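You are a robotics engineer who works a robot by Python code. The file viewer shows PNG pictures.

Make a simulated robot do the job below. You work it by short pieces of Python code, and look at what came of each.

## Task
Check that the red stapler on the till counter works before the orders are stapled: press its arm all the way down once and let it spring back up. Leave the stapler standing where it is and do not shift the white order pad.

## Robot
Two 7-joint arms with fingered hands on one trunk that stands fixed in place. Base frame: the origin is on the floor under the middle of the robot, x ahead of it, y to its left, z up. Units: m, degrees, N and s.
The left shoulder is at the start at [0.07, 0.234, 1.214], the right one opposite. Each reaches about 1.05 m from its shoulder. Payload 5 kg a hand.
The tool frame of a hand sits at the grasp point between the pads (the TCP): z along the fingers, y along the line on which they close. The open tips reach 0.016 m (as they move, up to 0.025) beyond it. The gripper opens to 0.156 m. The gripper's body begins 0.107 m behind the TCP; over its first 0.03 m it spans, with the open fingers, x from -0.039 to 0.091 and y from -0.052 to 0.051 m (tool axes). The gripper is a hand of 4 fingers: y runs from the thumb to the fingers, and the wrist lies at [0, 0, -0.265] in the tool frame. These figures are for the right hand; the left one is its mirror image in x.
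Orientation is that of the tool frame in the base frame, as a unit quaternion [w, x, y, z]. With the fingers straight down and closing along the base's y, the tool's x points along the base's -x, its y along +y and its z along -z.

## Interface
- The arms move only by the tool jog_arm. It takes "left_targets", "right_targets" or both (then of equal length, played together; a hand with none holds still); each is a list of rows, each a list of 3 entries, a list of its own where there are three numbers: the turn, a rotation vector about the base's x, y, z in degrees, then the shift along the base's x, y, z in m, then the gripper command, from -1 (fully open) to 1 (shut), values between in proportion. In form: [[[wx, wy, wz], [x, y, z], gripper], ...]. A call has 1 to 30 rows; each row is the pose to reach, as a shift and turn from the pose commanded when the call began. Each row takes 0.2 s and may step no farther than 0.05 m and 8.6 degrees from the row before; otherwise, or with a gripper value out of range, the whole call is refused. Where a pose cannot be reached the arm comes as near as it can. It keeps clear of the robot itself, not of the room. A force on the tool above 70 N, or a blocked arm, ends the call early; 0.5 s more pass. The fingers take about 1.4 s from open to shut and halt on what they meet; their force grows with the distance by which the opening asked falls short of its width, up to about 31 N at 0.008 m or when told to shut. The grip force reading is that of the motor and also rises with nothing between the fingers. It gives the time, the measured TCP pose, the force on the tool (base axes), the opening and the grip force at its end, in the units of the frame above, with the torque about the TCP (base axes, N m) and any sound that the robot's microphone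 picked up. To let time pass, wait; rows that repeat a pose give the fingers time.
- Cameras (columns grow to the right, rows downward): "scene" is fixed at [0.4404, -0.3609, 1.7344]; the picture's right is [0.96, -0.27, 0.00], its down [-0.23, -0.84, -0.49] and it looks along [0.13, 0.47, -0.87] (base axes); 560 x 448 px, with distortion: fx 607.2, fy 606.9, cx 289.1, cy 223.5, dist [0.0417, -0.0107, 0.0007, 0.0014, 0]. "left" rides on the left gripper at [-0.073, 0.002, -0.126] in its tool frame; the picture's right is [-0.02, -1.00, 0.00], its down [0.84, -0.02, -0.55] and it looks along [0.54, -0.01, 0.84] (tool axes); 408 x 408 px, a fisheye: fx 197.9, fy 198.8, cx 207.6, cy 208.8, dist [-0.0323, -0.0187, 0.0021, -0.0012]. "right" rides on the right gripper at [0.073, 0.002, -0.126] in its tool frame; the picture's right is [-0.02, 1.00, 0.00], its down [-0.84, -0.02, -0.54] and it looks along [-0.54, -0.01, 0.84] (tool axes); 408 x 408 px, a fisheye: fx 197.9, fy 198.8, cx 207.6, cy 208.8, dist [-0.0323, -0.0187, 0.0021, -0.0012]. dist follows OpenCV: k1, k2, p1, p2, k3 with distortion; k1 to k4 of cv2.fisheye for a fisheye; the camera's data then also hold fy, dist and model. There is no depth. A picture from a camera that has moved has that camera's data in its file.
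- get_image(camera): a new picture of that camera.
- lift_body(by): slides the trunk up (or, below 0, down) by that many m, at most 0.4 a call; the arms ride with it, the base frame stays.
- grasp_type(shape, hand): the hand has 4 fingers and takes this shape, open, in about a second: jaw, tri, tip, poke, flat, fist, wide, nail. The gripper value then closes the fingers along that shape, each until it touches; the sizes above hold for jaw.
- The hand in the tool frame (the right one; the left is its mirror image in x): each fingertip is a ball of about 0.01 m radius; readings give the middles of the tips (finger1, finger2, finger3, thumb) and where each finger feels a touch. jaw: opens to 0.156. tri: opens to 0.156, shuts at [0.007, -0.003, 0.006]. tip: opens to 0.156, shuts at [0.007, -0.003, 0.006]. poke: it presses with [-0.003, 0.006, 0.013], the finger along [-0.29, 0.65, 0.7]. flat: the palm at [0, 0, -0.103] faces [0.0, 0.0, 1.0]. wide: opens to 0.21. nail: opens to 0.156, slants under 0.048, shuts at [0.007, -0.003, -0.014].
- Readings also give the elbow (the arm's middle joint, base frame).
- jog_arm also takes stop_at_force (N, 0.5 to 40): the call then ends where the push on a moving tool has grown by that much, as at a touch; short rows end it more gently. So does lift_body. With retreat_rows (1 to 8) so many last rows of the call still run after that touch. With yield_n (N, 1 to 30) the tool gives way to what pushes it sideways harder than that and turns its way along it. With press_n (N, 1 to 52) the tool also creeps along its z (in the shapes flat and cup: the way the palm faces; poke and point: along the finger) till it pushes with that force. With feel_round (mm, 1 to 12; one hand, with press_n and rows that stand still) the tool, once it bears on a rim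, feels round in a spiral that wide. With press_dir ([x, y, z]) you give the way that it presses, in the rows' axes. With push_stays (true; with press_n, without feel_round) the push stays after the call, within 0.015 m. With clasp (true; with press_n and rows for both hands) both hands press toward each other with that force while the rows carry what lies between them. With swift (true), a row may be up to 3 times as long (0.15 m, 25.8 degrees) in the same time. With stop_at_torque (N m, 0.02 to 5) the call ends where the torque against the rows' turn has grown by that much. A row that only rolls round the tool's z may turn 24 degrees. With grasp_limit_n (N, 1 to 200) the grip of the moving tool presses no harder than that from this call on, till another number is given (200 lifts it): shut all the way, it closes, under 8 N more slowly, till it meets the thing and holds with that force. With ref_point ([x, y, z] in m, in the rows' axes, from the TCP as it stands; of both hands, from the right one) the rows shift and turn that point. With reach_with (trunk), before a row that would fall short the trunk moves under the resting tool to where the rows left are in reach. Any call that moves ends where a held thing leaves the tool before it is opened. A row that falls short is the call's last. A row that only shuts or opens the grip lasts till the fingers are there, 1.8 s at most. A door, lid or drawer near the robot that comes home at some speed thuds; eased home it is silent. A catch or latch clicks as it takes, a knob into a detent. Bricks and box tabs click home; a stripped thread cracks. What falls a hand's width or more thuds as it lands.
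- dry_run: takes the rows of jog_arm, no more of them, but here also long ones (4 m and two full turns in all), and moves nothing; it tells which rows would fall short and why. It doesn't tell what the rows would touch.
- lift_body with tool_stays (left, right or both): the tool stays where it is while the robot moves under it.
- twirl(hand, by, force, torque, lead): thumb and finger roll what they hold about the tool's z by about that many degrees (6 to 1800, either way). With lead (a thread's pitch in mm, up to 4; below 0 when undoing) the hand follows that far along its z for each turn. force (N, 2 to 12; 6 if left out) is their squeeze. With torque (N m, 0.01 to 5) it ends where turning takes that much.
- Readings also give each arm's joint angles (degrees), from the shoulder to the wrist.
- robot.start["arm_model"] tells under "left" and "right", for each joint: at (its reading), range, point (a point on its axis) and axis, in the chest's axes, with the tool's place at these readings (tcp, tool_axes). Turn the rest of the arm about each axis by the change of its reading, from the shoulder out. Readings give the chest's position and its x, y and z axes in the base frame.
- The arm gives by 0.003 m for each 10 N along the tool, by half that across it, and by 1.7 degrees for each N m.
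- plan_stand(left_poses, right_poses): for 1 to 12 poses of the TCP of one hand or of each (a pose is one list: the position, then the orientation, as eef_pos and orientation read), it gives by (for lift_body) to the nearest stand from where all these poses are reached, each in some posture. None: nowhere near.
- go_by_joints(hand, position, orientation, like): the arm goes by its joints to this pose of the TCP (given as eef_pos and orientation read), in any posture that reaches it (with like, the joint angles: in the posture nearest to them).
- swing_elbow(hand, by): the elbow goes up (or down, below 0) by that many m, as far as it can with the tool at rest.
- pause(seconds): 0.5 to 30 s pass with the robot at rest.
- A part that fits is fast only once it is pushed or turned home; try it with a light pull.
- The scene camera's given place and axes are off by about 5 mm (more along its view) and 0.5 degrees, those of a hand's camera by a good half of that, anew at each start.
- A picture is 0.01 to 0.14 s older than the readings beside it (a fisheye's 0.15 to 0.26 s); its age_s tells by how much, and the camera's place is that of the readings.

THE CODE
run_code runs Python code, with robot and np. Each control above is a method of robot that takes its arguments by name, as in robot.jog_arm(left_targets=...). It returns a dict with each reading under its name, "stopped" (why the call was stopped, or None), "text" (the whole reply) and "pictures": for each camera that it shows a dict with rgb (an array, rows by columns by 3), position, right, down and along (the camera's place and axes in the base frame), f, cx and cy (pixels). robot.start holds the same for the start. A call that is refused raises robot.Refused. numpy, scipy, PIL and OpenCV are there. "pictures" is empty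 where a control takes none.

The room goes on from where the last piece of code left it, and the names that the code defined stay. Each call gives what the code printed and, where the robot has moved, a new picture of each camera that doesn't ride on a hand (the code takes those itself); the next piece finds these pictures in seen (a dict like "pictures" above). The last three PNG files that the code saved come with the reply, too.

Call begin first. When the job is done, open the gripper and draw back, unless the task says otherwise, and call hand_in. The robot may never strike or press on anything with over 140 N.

Request:
begin()

```text
The code runs in /workdir/runs/start0.
time: 0.0
left_eef_pos: [0.5124, 0.1522, 1.1477]
left_orientation: [0.0, -0.001, 1.0, 0.0]
left_wrist_force: [-0.2, -0.5, 1.2]
left_torque: [0.0, -0.02, 0.0]
left_width: 0.156
left_finger_force: 0.1
left_shape: jaw
left_fingertips: [[-0.0222, 0.0868, 0.0055], [0.0214, 0.0882, 0.0066], [0.0215, -0.0881, 0.007], [-0.0215, -0.0877, 0.006]]
left_joint angles: [89.9, 49.7, -64.1, 102.8, -83.9, 115.2, -35.5]
left_elbow: [0.3179, 0.48, 1.2275]
right_eef_pos: [0.4718, -0.3787, 1.1381]
right_orientation: [-0.001, 0.0, 1.0, 0.0]
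right_wrist_force: [0.1, -0.1, -0.3]
right_torque: [-0.02, -0.01, 0.01]
right_width: 0.1559
right_finger_force: 0.0
right_shape: jaw
right_fingertips: [[0.0221, 0.0875, 0.0056], [-0.0229, 0.087, 0.0064], [-0.0218, -0.0869, 0.0068], [0.0221, -0.0869, 0.0059]]
right_joint angles: [79.2, 82.2, -53.4, 107.4, -83.2, 115.2, 116.2]
right_elbow: [0.1452, -0.5808, 1.2207]
trunk travel left (down, up): [-0.6, 0.34]
chest position: [0.0001, 0.0006, 1.2144]
chest axes: [[1.0, 0.0, -0.0001], [0.0, 1.0, 0.0001], [0.0001, -0.0001, 1.0]]
at 0 s; pictures: scene
```

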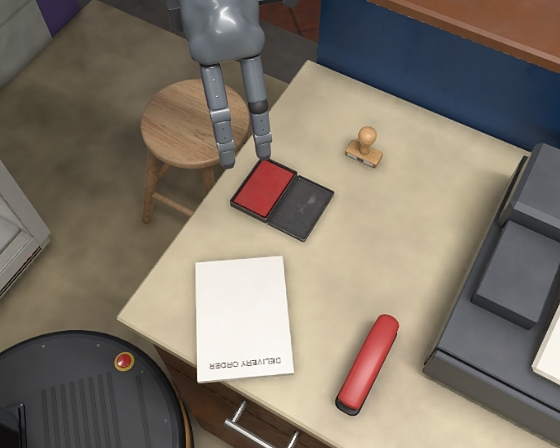

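```python
from PIL import Image
import cv2
print(robot.start.keys())
for c in ['scene','left','right']:
    r=robot.get_image(camera=c)
    p=r['pictures'][c]
    print(c,{k:v for k,v in p.items() if k!='rgb'})
    im=Image.fromarray(p['rgb']); im=im.resize((im.width*2,im.height*2),Image.LANCZOS); im.save(c+'.png')
print(robot.start['arm_model'])
```

```text
dict_keys(['stopped', 'text', 'time', 'left_eef_pos', 'left_orientation', 'left_wrist_force', 'left_torque', 'left_width', 'left_finger_force', 'left_shape', 'left_fingertips', 'left_joint angles', 'left_elbow', 'right_eef_pos', 'right_orientation', 'right_wrist_force', 'right_torque', 'right_width', 'right_finger_force', 'right_shape', 'right_fingertips', 'right_joint angles', 'right_elbow', 'trunk travel left (down, up)', 'chest position', 'chest axes', 'pictures', 'arm_model'])
scene {'position': array([ 0.4404, -0.3609,  1.7344]), 'right': array([ 0.9642, -0.265 ,  0.    ]), 'down': array([-0.2311, -0.8408, -0.4895]), 'along': array([ 0.1297,  0.472 , -0.872 ]), 'f': 607.2, 'cx': 289.1, 'cy': 223.5, 'fy': 606.9, 'dist': array([ 0.0417, -0.0107,  0.0007,  0.0014,  0.    ]), 'model': 'radial', 'age_s': 0.097}
left {'position': array([0.5875, 0.1531, 1.2711]), 'right': array([ 2.590e-02, -9.997e-01,  4.000e-04]), 'down': array([-0.838 , -0.0215,  0.5452]), 'along': array([-0.5451, -0.0144, -0.8383]), 'f': 197.9, 'cx': 207.6, 'cy': 208.8, 'fy': 198.8, 'dist': array([-0.0323, -0.0187,  0.0021, -0.0012]), 'model': 'fisheye', 'age_s': 0.22}
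right {'position': array([ 0.399 , -0.377 ,  1.2628]), 'right': array([0.0234, 0.9997, 0.0014]), 'down': array([ 0.8388, -0.0205,  0.5441]), 'along': array([ 0.544 , -0.0116, -0.839 ]), 'f': 197.9, 'cx': 207.6, 'cy': 208.8, 'fy': 198.8, 'dist': array([-0.0323, -0.0187,  0.0021, -0.0012]), 'model': 'fisheye', 'age_s': 0.208}
{'left': {'at': [89.94, 49.74, -64.1, 102.81, -83.87, 115.16, -35.47], 'range': [[-66.0, 170.0], [-23.0, 147.0], [-147.0, 147.0], [2.0, 144.0], [-164.0, 164.0], [-115.0, 115.0], [-172.0, 172.0]], 'point': [[0.0698, 0.1571, 0.0001], [0.0698, 0.2337, 0.0001], [0.138, 0.3141, 0.0], [0.3195, 0.4828, 0.0142], [0.4164, 0.4034, 0.0749], [0.5125, 0.1525, 0.1972], [0.5125, 0.1524, 0.1422]], 'axis': [[0.0, -1.0, 0.0001], [0.0009, 0.0001, 1.0], [-0.6463, -0.7631, 0.0007], [0.3325, -0.2824, -0.8998], [-0.5264, 0.736, -0.4256], [0.8135, 0.5816, -0.0005], [0.0002, 0.0006, 1.0]], 'slides': [False, False, False, False, False, False, False], 'tcp': [0.5124, 0.1523, -0.0674], 'tool_axes': [[-1.0, -0.0016, 0.0002], [-0.0016, 1.0, -0.0006], [-0.0002, -0.0006, -1.0]]}, 'right': {'at': [79.24, 82.25, -53.37, 107.4, -83.22, 115.16, 116.2], 'range': [[-66.0, 170.0], [-23.0, 147.0], [-147.0, 147.0], [2.0, 144.0], [-164.0, 164.0], [-115.0, 115.0], [-172.0, 172.0]], 'point': [[0.0698, -0.1569, 0.0001], [0.0698, -0.2335, 0.0001], [0.0838, -0.3379, -0.0025], [0.1457, -0.5781, 0.0057], [0.2684, -0.554, 0.0667], [0.4718, -0.3783, 0.1889], [0.4718, -0.3783, 0.1339]], 'axis': [[0.0, -1.0, 0.0001], [-0.1866, -0.0001, -0.9824], [0.1325, -0.9909, -0.0251], [-0.4311, -0.0804, 0.8987], [0.812, 0.3997, 0.4253], [-0.4416, 0.8972, -0.0002], [0.0002, -0.0001, -1.0]], 'slides': [False, False, False, False, False, False, False], 'tcp': [0.4719, -0.3783, -0.0757], 'tool_axes': [[-1.0, 0.0, -0.0002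], [0.0, 1.0, -0.0001], [0.0002, -0.0001, -1.0]]}}
at 0 s; pictures: scene.png, left.png, right.png
```

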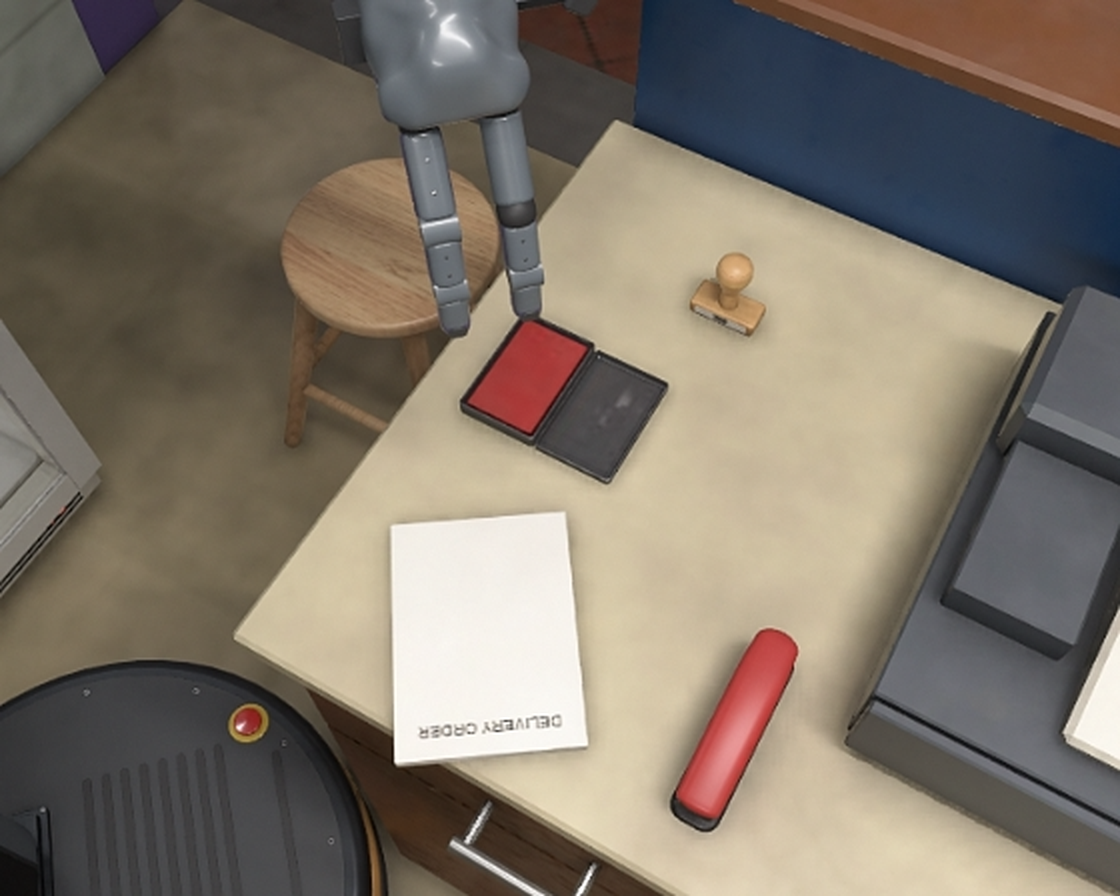

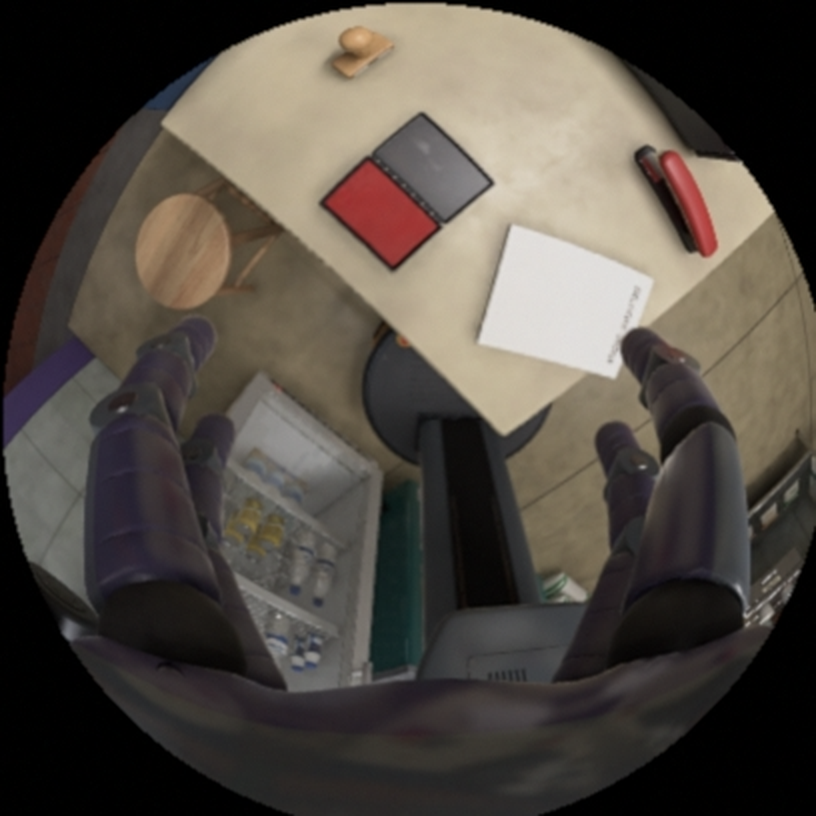

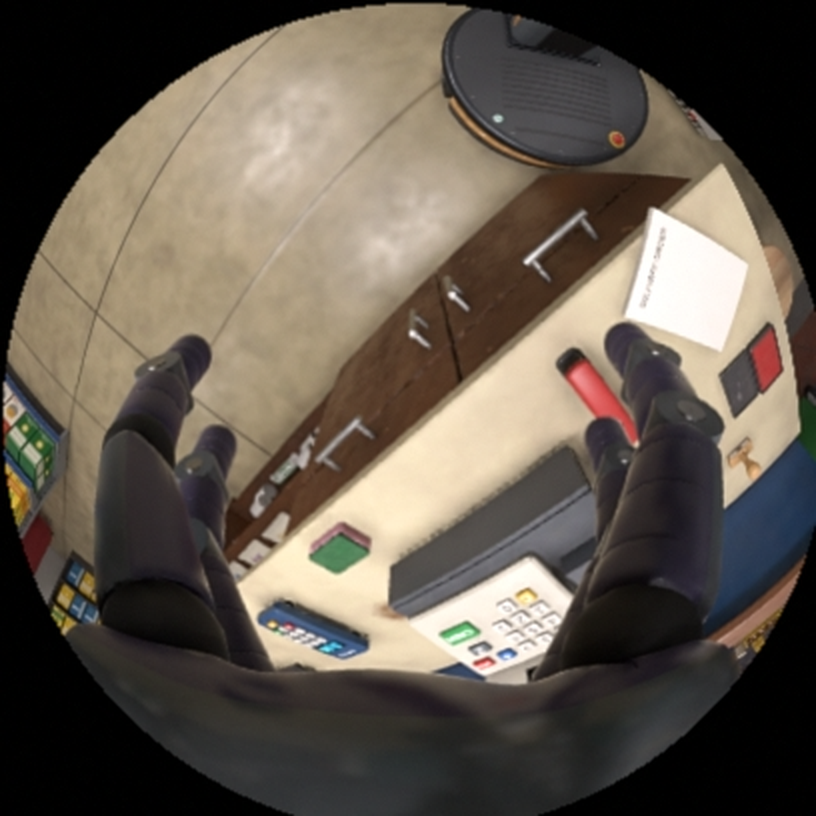

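```python
from scipy.spatial.transform import Rotation as R
def ray(p,u,v):
    K=np.array([[p['f'],0,p['cx']],[0,p['fy'],p['cy']],[0,0,1]])
    pt=np.array([[[u,v]]],float)
    if p['model']=='fisheye':
        n=cv2.fisheye.undistortPoints(pt,K,np.array(p['dist']))[0,0]
    else:
        n=cv2.undistortPoints(pt,K,np.array(p['dist']))[0,0]
    d=n[0]*np.array(p['right'])+n[1]*np.array(p['down'])+np.array(p['along'])
    return np.array(p['position']),d/np.linalg.norm(d)
def proj(p,X):
    K=np.array([[p['f'],0,p['cx']],[0,p['fy'],p['cy']],[0,0,1]])
    X=np.atleast_2d(X)-np.array(p['position'])
    c=np.stack([X@p['right'],X@p['down'],X@p['along']],1)
    if p['model']=='fisheye':
        return cv2.fisheye.projectPoints(c[None],np.zeros(3),np.zeros(3),K,np.array(p['dist']))[0][0]
    return cv2.projectPoints(c,np.zeros(3),np.zeros(3),K,np.array(p['dist']))[0][:,0]
def tri(*rays):
    A=np.zeros((3,3));b=np.zeros(3)
    for o,d in rays:
        M=np.eye(3)-np.outer(d,d);A+=M;b+=M@o
    X=np.linalg.solve(A,b)
    return X.round(4),[round(float(np.linalg.norm(np.cross(X-o,d))),4) for o,d in rays]
def onz(p,u,v,z):
    o,d=ray(p,u,v);return (o+d*(z-o[2])/d[2]).round(4)
def crop(p,box,s,name):
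    im=Image.fromarray(p['rgb']).crop(box);im=im.resize((im.width*s,im.height*s),Image.BICUBIC);im.save(name)
def pic(c): return robot.get_image(camera=c)['pictures'][c]
P0={c:pic(c) for c in ['scene','left','right']}
crop(P0['scene'],(310,300,430,430),7,'a.png')
crop(P0['left'],(300,55,380,145),10,'b.png')
crop(P0['right'],(260,160,340,240),10,'c.png')
S,L,Rr=P0['scene'],P0['left'],P0['right']
print('counter corner',tri(ray(S,117.5,318),ray(L,253,218),ray(Rr,362,82)))
print('pad corner',tri(ray(S,293,373),ray(L,327,139.5),ray(Rr,312,158)))
print('pad corner',tri(ray(S,283,256.5),ray(L,256,112.5),ray(Rr,361,175)))
print('pad corner',tri(ray(S,195.5,262),ray(L,239.5,171),ray(Rr,373,133)))
print('pad corner',tri(ray(S,198,381),ray(L,307.5,189),ray(Rr,326,104)))
```

```text
counter corner (array([0.2826, 0.0254, 0.8499]), [0.0081, 0.0046, 0.0043])
pad corner (array([ 0.5196, -0.1325,  0.8618]), [0.0103, 0.0054, 0.005])
pad corner (array([0.553 , 0.0539, 0.8624]), [0.0084, 0.0057, 0.0028])
pad corner (array([0.4186, 0.079 , 0.8598]), [0.0115, 0.0048, 0.0069])
pad corner (array([ 0.3834, -0.1076,  0.8597]), [0.009, 0.0041, 0.005])
at 0 s; pictures: a.png, b.png, c.png
```

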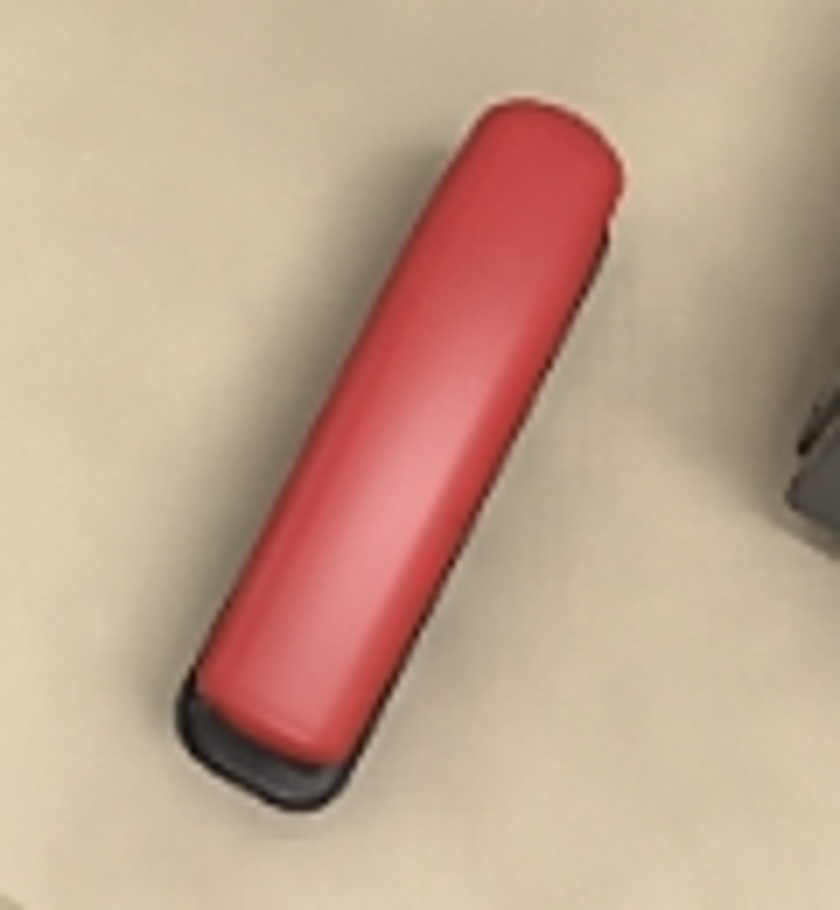

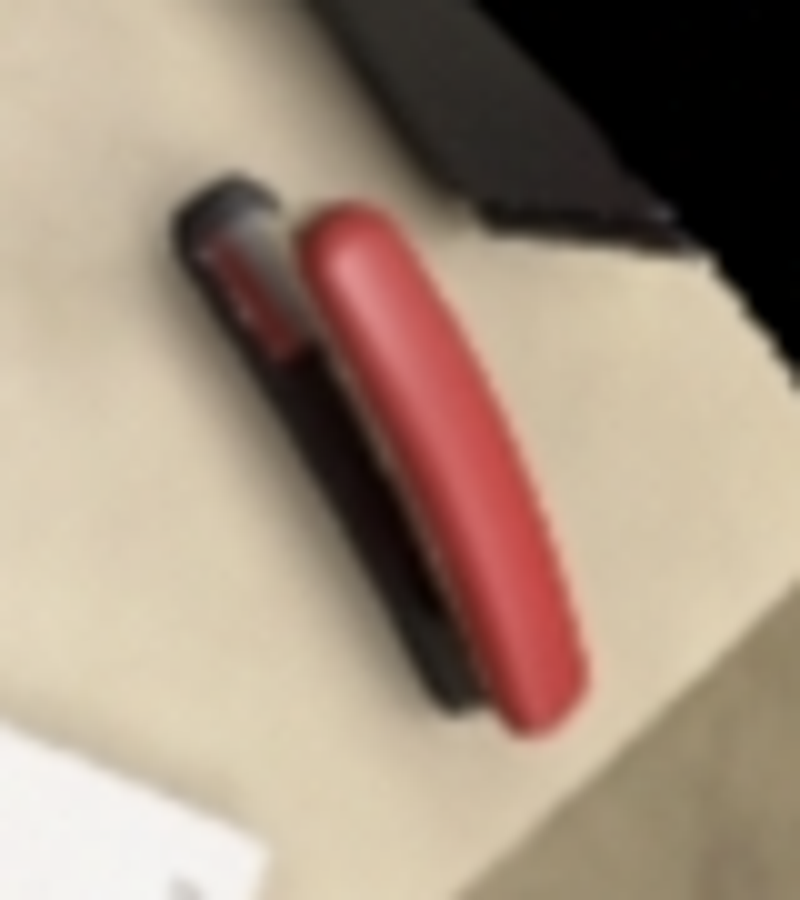

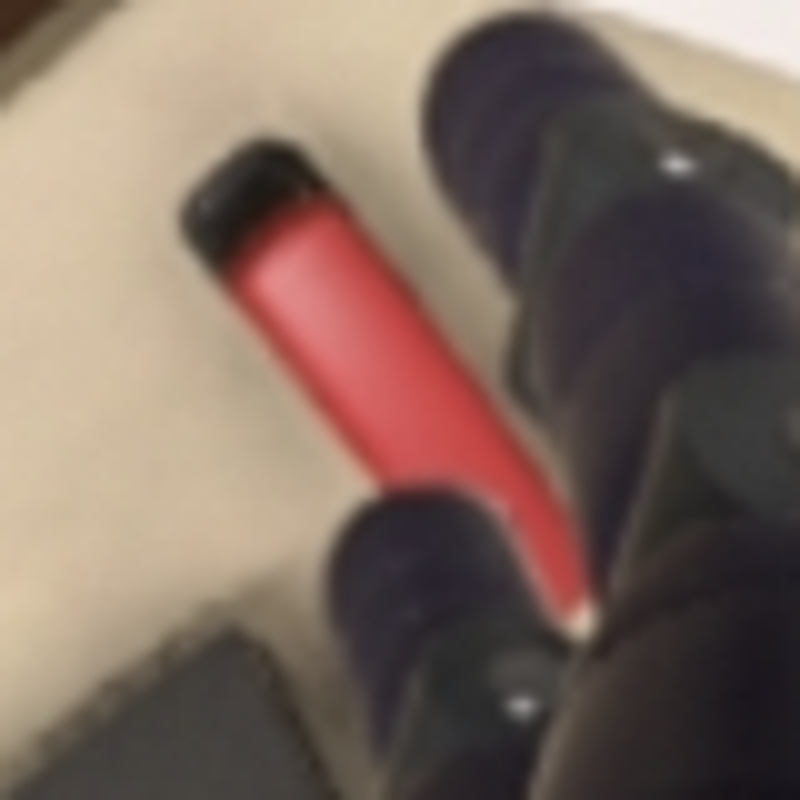

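```python
print('front',tri(ray(S,389,318),ray(L,335,77)))
print('rear',tri(ray(S,348,405),ray(L,355,127),ray(Rr,288.5,184)))
print('base rear', onz(S,345,413,0.858), onz(Rr,282,177,0.858))
print('base front', onz(L,321.5,74.5,0.858))
for z in (0.9,0.91,0.92):
    print(z,onz(S,389,318,z),onz(L,335,77,z))
print('till corner',onz(S,423,371,0.85),onz(S,435,349,0.94))
```

```text
front (array([ 0.6687, -0.1017,  0.9119]), [0.0094, 0.0094])
rear (array([ 0.5759, -0.1992,  0.8887]), [0.0077, 0.0035, 0.0045])
base rear [ 0.5654 -0.2012  0.858 ] [ 0.5773 -0.2062  0.858 ]
base front [ 0.6838 -0.1007  0.858 ]
0.9 [ 0.6622 -0.0986  0.9   ] [ 0.6814 -0.112   0.9   ]
0.91 [ 0.6595 -0.1017  0.91  ] [ 0.6788 -0.1049  0.91  ]
0.92 [ 0.6568 -0.1049  0.92  ] [ 0.6763 -0.0977  0.92  ]
till corner [ 0.6951 -0.1727  0.85  ] [ 0.6957 -0.1684  0.94  ]
at 0 s; pictures: none, as the robot has not moved
```

```python
def rows(turn,shift,g,n=None,step=0.03,astep=6):
    turn=np.array(turn,float);shift=np.array(shift,float)
    if n is None: n=int(max(1,np.ceil(np.linalg.norm(shift)/step),np.ceil(np.linalg.norm(turn)/astep)))
    return [[(turn*i/n).tolist(),(shift*i/n).tolist(),g] for i in range(1,n+1)]
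rw=rows([0,0,45],[0.60-0.4718,-0.18+0.3787,-0.04],-1)
print(robot.dry_run(right_targets=rw)['text'])
```

```text
every row is in reach
right fingertips at the last pose, as now bent (base frame): [[0.523, -0.134, 1.092], [0.554, -0.103, 1.092], [0.677, -0.226, 1.092], [0.646, -0.257, 1.092]]
at 0 s; pictures: scene
```

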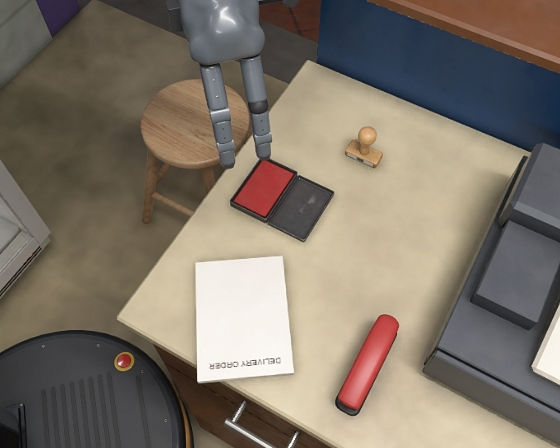

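```python
r=robot.jog_arm(right_targets=rw);print(r['text'])
robot.pause(seconds=0.5)
def big(p,name,s=2):
    im=Image.fromarray(p['rgb']);im.resize((im.width*s,im.height*s),Image.BICUBIC).save(name)
R1=pic('right');big(R1,'right.png')
L1=pic('left');big(L1,'left.png')
```

```text
time: 2.6
left_eef_pos: [0.5129, 0.1518, 1.1456]
left_orientation: [-0.001, -0.001, 1.0, 0.0]
left_wrist_force: [0.4, 0.0, 0.5]
left_torque: [0.0, 0.01, -0.03]
left_width: 0.156
left_finger_force: 0.1
left_shape: jaw
left_fingertips: [[-0.0222, 0.0868, 0.0055], [0.0214, 0.0882, 0.0066], [0.0215, -0.0881, 0.007], [-0.0215, -0.0877, 0.006]]
left_joint angles: [92.1, 49.7, -65.7, 102.2, -82.7, 115.0, -35.6]
left_elbow: [0.3188, 0.4846, 1.23]
right_eef_pos: [0.6011, -0.1796, 1.0988]
right_orientation: [-0.001, -0.383, 0.924, -0.001]
right_wrist_force: [0.0, 0.9, -0.4]
right_torque: [0.01, -0.02, 0.0]
right_width: 0.1559
right_finger_force: 0.0
right_shape: jaw
right_fingertips: [[0.0221, 0.0875, 0.0056], [-0.0229, 0.087, 0.0064], [-0.0218, -0.0869, 0.0068], [0.0221, -0.0869, 0.0059]]
right_joint angles: [95.9, 48.6, -77.7, 89.8, -86.1, 106.9, 87.2]
right_elbow: [0.3221, -0.4759, 1.243]
right joints allow a turn about the tool's z of: [80.0, -260.0]
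trunk travel left (down, up): [-0.6, 0.34]
chest position: [0.0002, 0.0001, 1.2069]
chest axes: [[1.0, 0.0001, -0.0006], [-0.0001, 1.0, -0.0003], [0.0006, 0.0003, 1.0]]
at 3 s; pictures: scene, right.png, left.png
```

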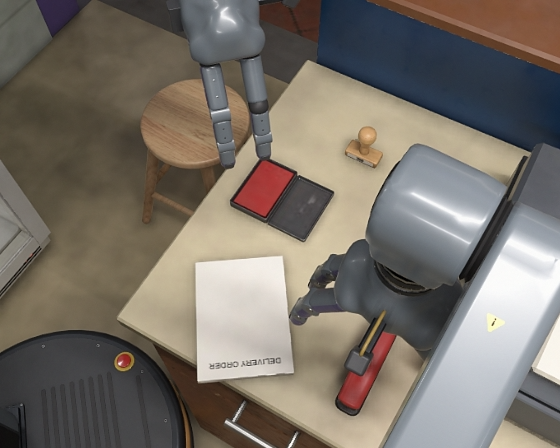

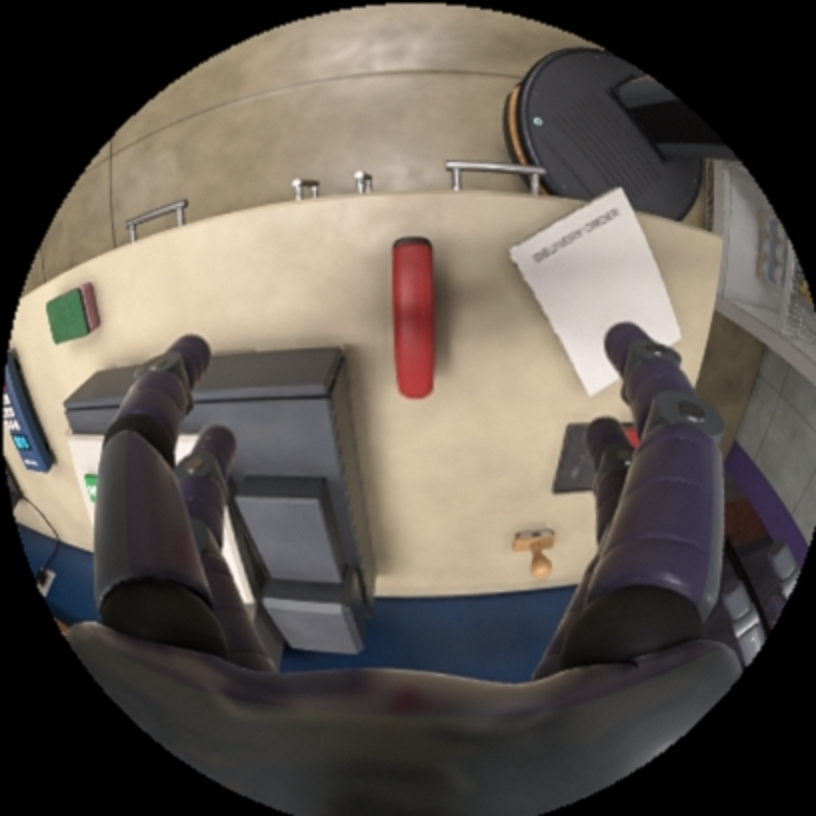

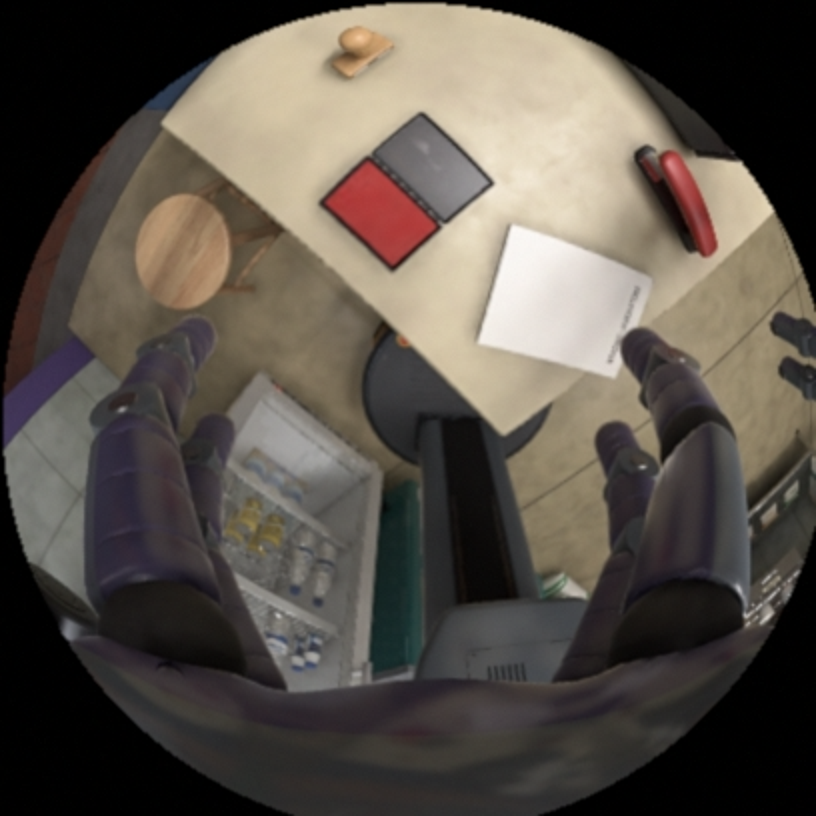

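```python
crop(R1,(177,105,237,210),9,'a.png')
lw=rows([0,0,135],[0.49-0.5124,0.05-0.1522,0.99-1.1477],-1)
print(len(lw),robot.dry_run(left_targets=lw)['text'])
r=robot.grasp_type(shape='fist',hand='right');print(r['text'])
R2=pic('right');big(R2,'right.png')
```

```text
23 every row is in reach
left fingertips at the last pose, as now bent (base frame): [[0.412, 0.003, 0.983], [0.444, -0.028, 0.983], [0.568, 0.097, 0.983], [0.537, 0.128, 0.983]]
time: 4.7
left_eef_pos: [0.5125, 0.1514, 1.1459]
left_orientation: [0.0, -0.001, 1.0, 0.0]
left_wrist_force: [0.5, -0.1, -1.2]
left_torque: [0.0, 0.0, 0.0]
left_width: 0.156
left_finger_force: 0.1
left_shape: jaw
left_fingertips: [[-0.0222, 0.0868, 0.0055], [0.0214, 0.0882, 0.0066], [0.0215, -0.0881, 0.007], [-0.0215, -0.0877, 0.006]]
left_joint angles: [92.1, 49.7, -65.7, 102.2, -82.7, 115.0, -35.6]
left_elbow: [0.3188, 0.4846, 1.23]
right_eef_pos: [0.6011, -0.1788, 1.0992]
right_orientation: [0.0, -0.383, 0.924, -0.001]
right_wrist_force: [-0.8, -0.1, 1.0]
right_torque: [0.01, -0.02, 0.01]
right_width: 0.0
right_finger_force: 0.1
right_shape: fist
right_fingertips: [[0.0219, 0.0019, 0.0101], [-0.022, 0.0058, 0.0098], [-0.0223, -0.0045, 0.0108], [0.022, -0.0042, 0.0023]]
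right_joint angles: [95.9, 48.5, -77.7, 89.7, -86.1, 106.9, 87.2]
right_elbow: [0.3304, -0.4752, 1.2372]
trunk travel left (down, up): [-0.592, 0.348]
chest position: [-0.0002, -0.0003, 1.2069]
chest axes: [[1.0, 0.0, -0.0002], [0.0, 1.0, 0.0], [0.0002, 0.0, 1.0]]
at 5 s; pictures: scene, a.png, right.png
```

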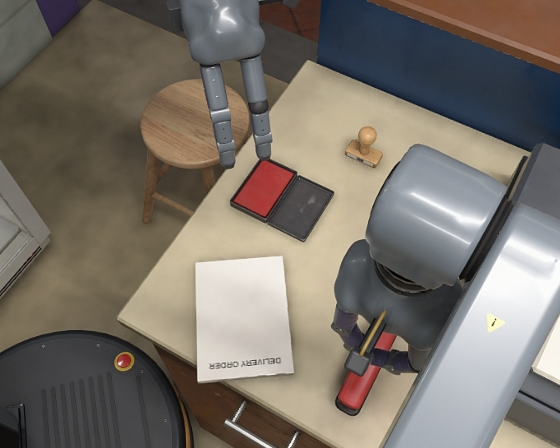

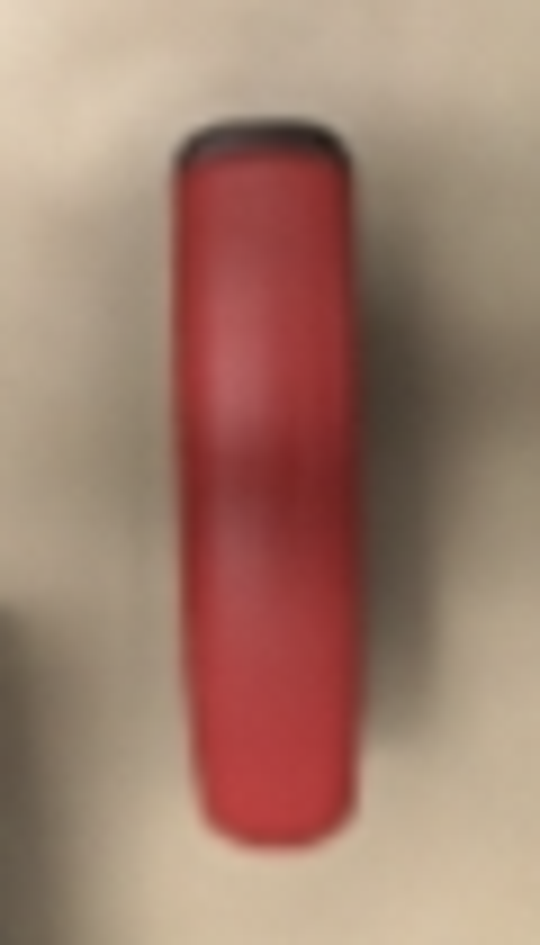

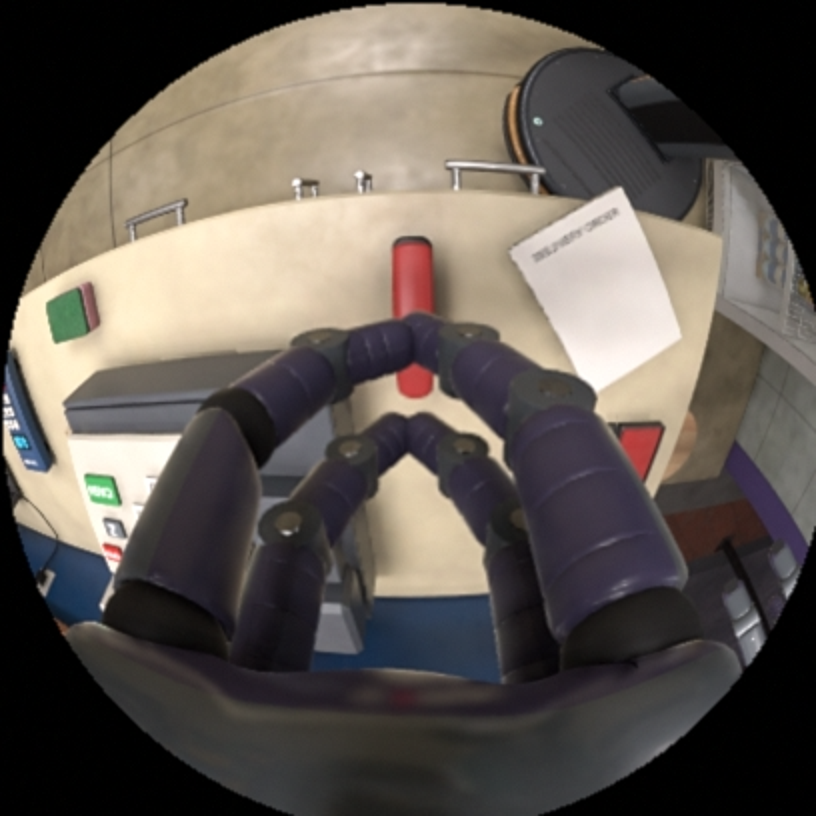

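```python
r=robot.jog_arm(left_targets=lw);print(r['text'])
robot.pause(seconds=0.5)
L2=pic('left');big(L2,'left.png')
```

```text
time: 9.8
left_eef_pos: [0.491, 0.0491, 0.9881]
left_orientation: [-0.002, 0.923, -0.384, -0.001]
left_wrist_force: [-0.2, 0.0, -0.5]
left_torque: [-0.01, 0.02, 0.01]
left_width: 0.156
left_finger_force: 0.1
left_shape: jaw
left_fingertips: [[-0.0222, 0.0868, 0.0055], [0.0214, 0.0882, 0.0066], [0.0215, -0.0881, 0.007], [-0.0215, -0.0877, 0.006]]
left_joint angles: [95.2, 42.8, -89.7, 108.4, -85.2, 92.7, 110.7]
left_elbow: [0.3515, 0.4496, 1.2315]
right_eef_pos: [0.6011, -0.1788, 1.0992]
right_orientation: [0.0, -0.383, 0.924, -0.001]
right_wrist_force: [-0.5, -0.5, 0.7]
right_torque: [-0.01, -0.03, 0.02]
right_width: 0.0
right_finger_force: 0.1
right_shape: fist
right_fingertips: [[0.0222, -0.0022, 0.0079], [-0.0221, -0.0141, -0.1096], [-0.0214, 0.0159, -0.0435], [0.0223, -0.0115, 0.0012]]
right_joint angles: [95.8, 48.5, -77.7, 89.7, -86.2, 106.8, 87.2]
right_elbow: [0.3253, -0.4744, 1.2422]
left joints allow a turn about the tool's z of: [280.0, -60.0]
trunk travel left (down, up): [-0.592, 0.348]
chest position: [-0.0, 0.0002, 1.2061]
chest axes: [[1.0, 0.0, -0.0002], [0.0, 1.0, 0.0001], [0.0002, -0.0001, 1.0]]
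at 10 s; pictures: scene, left.png
```

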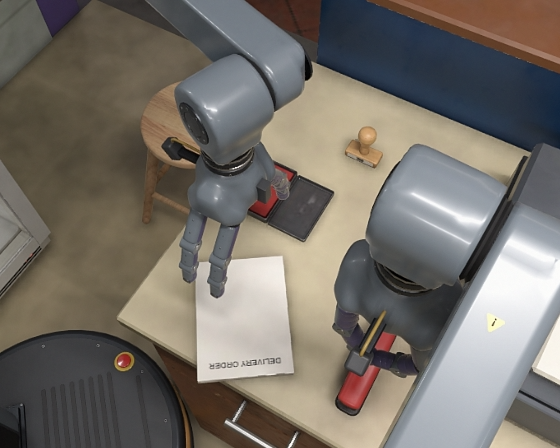

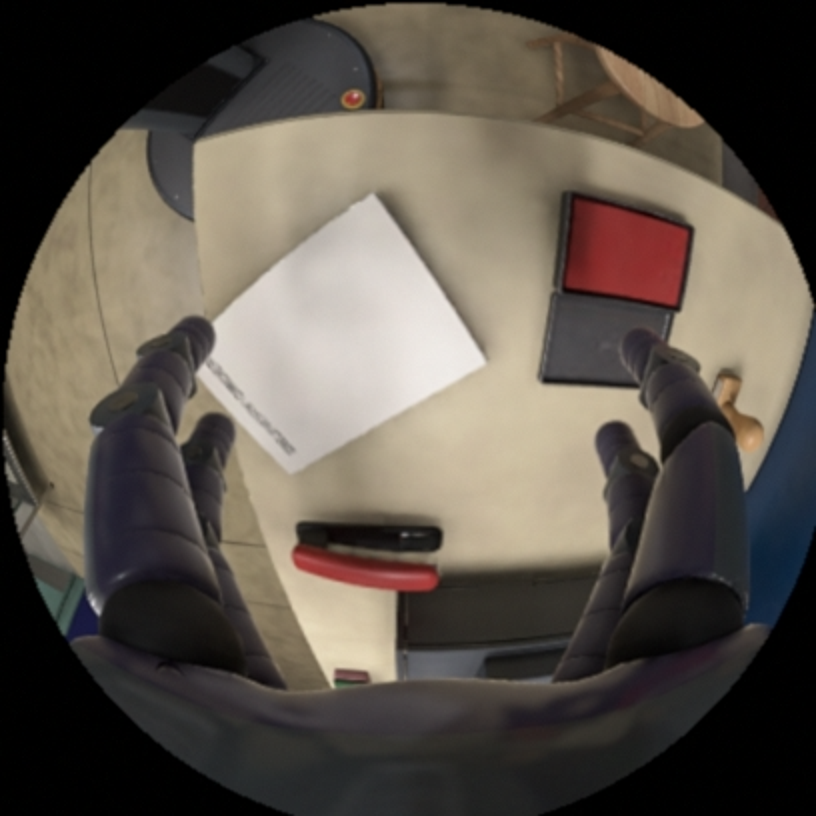

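```python
def cropflip(p,box,s,name):
    im=Image.fromarray(p['rgb']).crop(box);im=im.resize((im.width*s,im.height*s),Image.BICUBIC).rotate(180);im.save(name)
crop(L2,(135,245,235,310),10,'a.png')
r=robot.pause(seconds=2);print(r['right_fingertips'])
R3=pic('right');big(R3,'right.png')
```

```text
[[0.0222, -0.0022, 0.0079], [-0.0221, -0.0141, -0.1096], [-0.0214, 0.0159, -0.0435], [0.0223, -0.0115, 0.0012]]
at 12 s; pictures: scene, a.png, right.png
```

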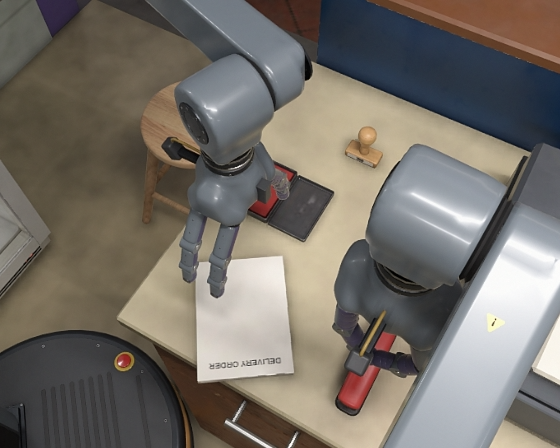

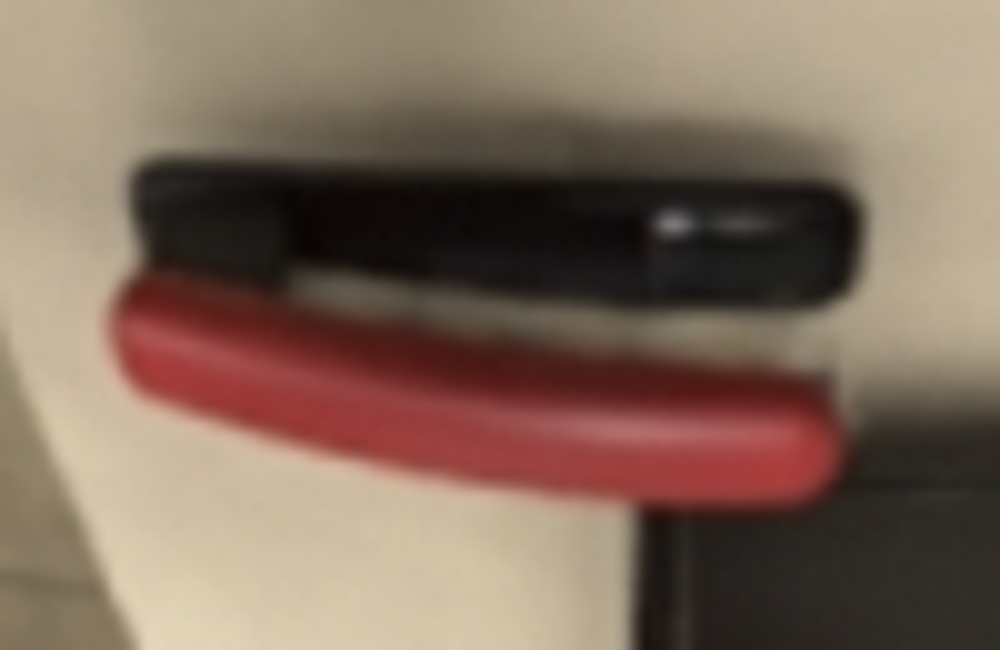

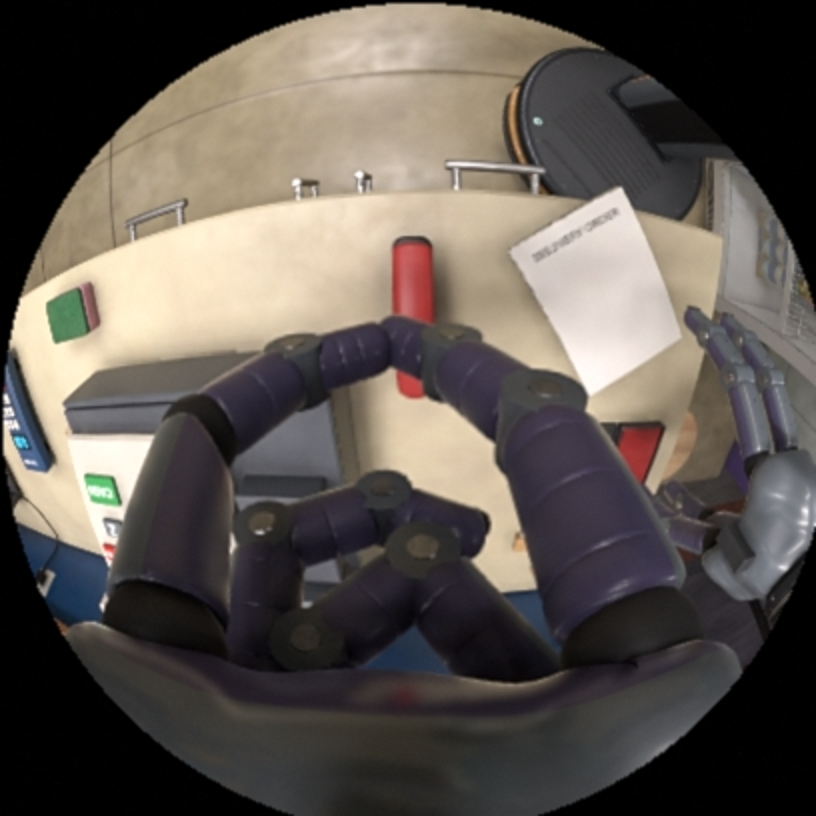

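```python
r=robot.grasp_type(shape='jaw',hand='right');print(r['right_fingertips'])
r=robot.jog_arm(right_targets=[[[0,0,0],[0,0,0],1]]*3);print(r['right_fingertips'],r['right_finger_force'])
r=robot.pause(seconds=2);print(r['right_fingertips'],r['right_finger_force'])
R3=pic('right');big(R3,'right.png')
U=np.array([1,1,0])/2**.5;V=np.array([-1,1,0])/2**.5
def uvz(X): X=np.array(X);return np.array([X@U,X@V,X[2]]).round(4)
def onv(p,u,v,val):
    o,d=ray(p,u,v);return o+d*(val-o@V)/(d@V)
# right view edges
for nm,(a,b,z) in {'rearL':(175,200,.89),'rearR':(353,200,.89),'midL':(180,500,.905),'midR':(362,500,.905),'frontL':(198,780,.915),'frontR':(358,780,.915),'front':(278,850,.915),'rear':(264,155,.89),'baserear':(264,120,.858)}.items():
    print(nm,uvz(onz(R1,177+a/9-.5,105+b/9-.5,z)))
```

```text
[[0.0216, 0.0658, 0.0131], [-0.0221, 0.0674, 0.012], [-0.0222, -0.0754, 0.011], [0.0226, -0.0864, 0.0069]]
[[0.0218, 0.0059, 0.0053], [-0.022, 0.0054, 0.0059], [-0.0221, -0.0059, 0.0059], [0.022, -0.0058, 0.0052]] 30.9
[[0.0218, 0.0059, 0.0053], [-0.022, 0.0054, 0.0059], [-0.0221, -0.0059, 0.0059], [0.022, -0.0058, 0.0052]] 30.8
rearL [ 0.2792 -0.5706  0.89  ]
rearR [ 0.2801 -0.5376  0.89  ]
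midL [ 0.3343 -0.5713  0.905 ]
midR [ 0.3352 -0.5372  0.905 ]
frontL [ 0.3887 -0.57    0.915 ]
frontR [ 0.3895 -0.5387  0.915 ]
front [ 0.4049 -0.5548  0.915 ]
rear [ 0.271  -0.5539  0.89  ]
baserear [ 0.2679 -0.5541  0.858 ]
at 22 s; pictures: scene, right.png
```

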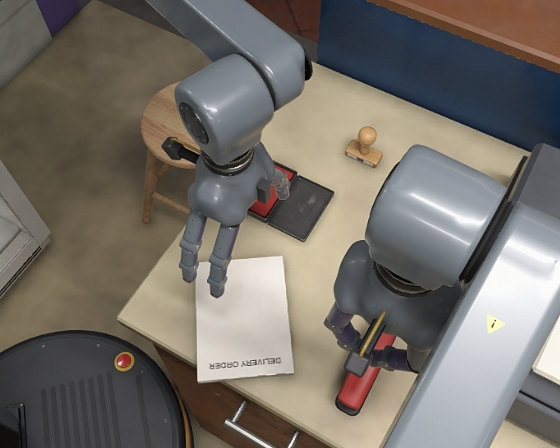

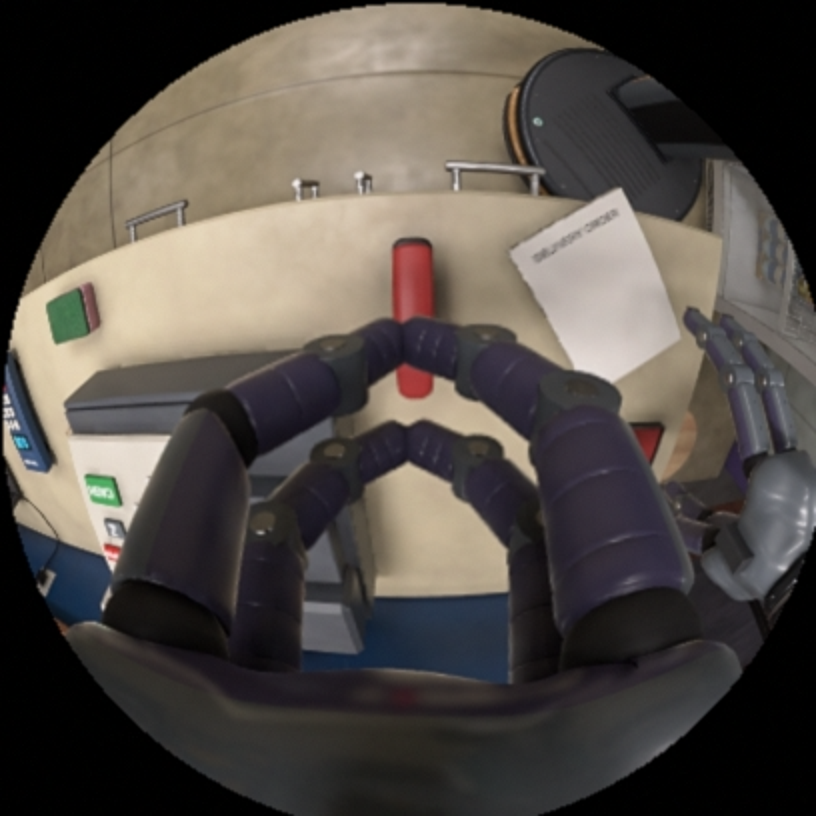

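```python
for nm,(a,b,v) in {'base rear bottom near':(150,160,-.536),'base front bottom near':(840,188,-.536),'base front':(862,230,-.545),'base rear':(132,190,-.545),'anvil rear':(660,225,-.542),'anvil front':(790,225,-.542),'top far front':(780,508,-.566),'top far mid':(500,490,-.566),'top far rear':(150,398,-.566),'front nose':(848,450,-.554),'rear nose':(108,330,-.554),'lower edge front':(820,375,-.538),'lower edge rear':(160,272,-.538),'highlight':(740,432,-.545)}.items():
    print(nm,uvz(onv(L2,135+a/10-.5,245+b/10-.5,v)))
q=r['right_orientation'];Rm=R.from_quat([q[1],q[2],q[3],q[0]]);p=np.array(r['right_eef_pos'])
tips=p+Rm.apply(r['right_fingertips']);print(uvz(p),[uvz(t) for t in tips]);print(proj(R3,tips)*2+.5)
im=cv2.resize(R3['rgb'],None,fx=6,fy=6,interpolation=cv2.INTER_CUBIC)
for x,y in proj(R3,tips): cv2.circle(im,(int((x+.5)*6),int((y+.5)*6)),4,(0,255,0),-1)
Image.fromarray(im[600:1500,850:1650]).save('a.png')
```

```text
base rear bottom near [ 0.2699 -0.536   0.8511]
base front bottom near [ 0.4094 -0.536   0.8523]
base front [ 0.4142 -0.545   0.8557]
base rear [ 0.2644 -0.545   0.8519]
anvil rear [ 0.3739 -0.542   0.8573]
anvil front [ 0.3997 -0.542   0.8569]
top far front [ 0.3975 -0.566   0.9092]
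top far mid [ 0.3442 -0.566   0.9064]
top far rear [ 0.2717 -0.566   0.8899]
front nose [ 0.4099 -0.554   0.9035]
rear nose [ 0.2638 -0.554   0.8823]
lower edge front [ 0.404  -0.538   0.8972]
lower edge rear [ 0.2772 -0.538   0.8787]
highlight [ 0.3894 -0.545   0.9054]
[ 0.2977 -0.5511  1.1001] [array([ 0.2759, -0.5452,  1.0948]), array([ 0.3197, -0.5458,  1.0942]), array([ 0.3198, -0.5571,  1.0942]), array([ 0.2757, -0.5569,  1.0949])]
[[431.83315684 339.28374284]
 [430.96416881 440.20729314]
 [403.23950189 440.96028534]
 [398.43430572 339.61904528]]
at 22 s; pictures: a.png
```

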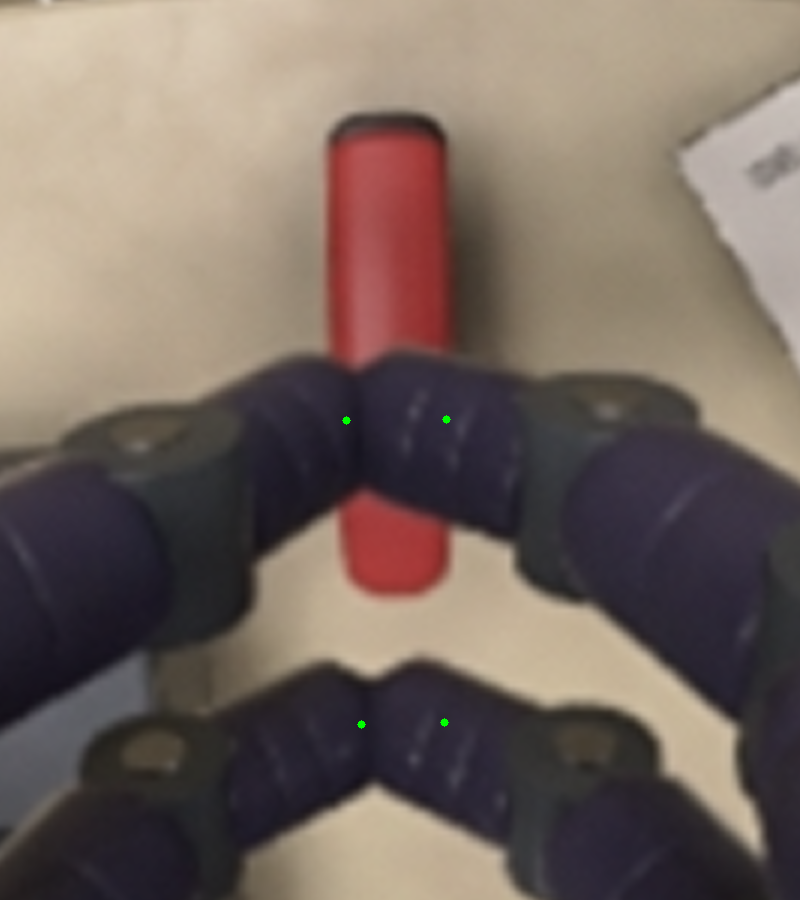

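```python
crop(R1,(100,160,210,335),6,'a.png')
crop(L2,(170,270,320,350),7,'b.png')
print('till bottom',uvz(onz(R1,172,173.5,.85)))
X,e=tri(ray(R1,165,197),ray(L2,201,325));print('till top',uvz(X),e)
```

```text
till bottom [ 0.3799 -0.6272  0.85  ]
till top [ 0.3771 -0.6218  0.9506] [0.0014, 0.0014]
at 22 s; pictures: a.png, b.png
```

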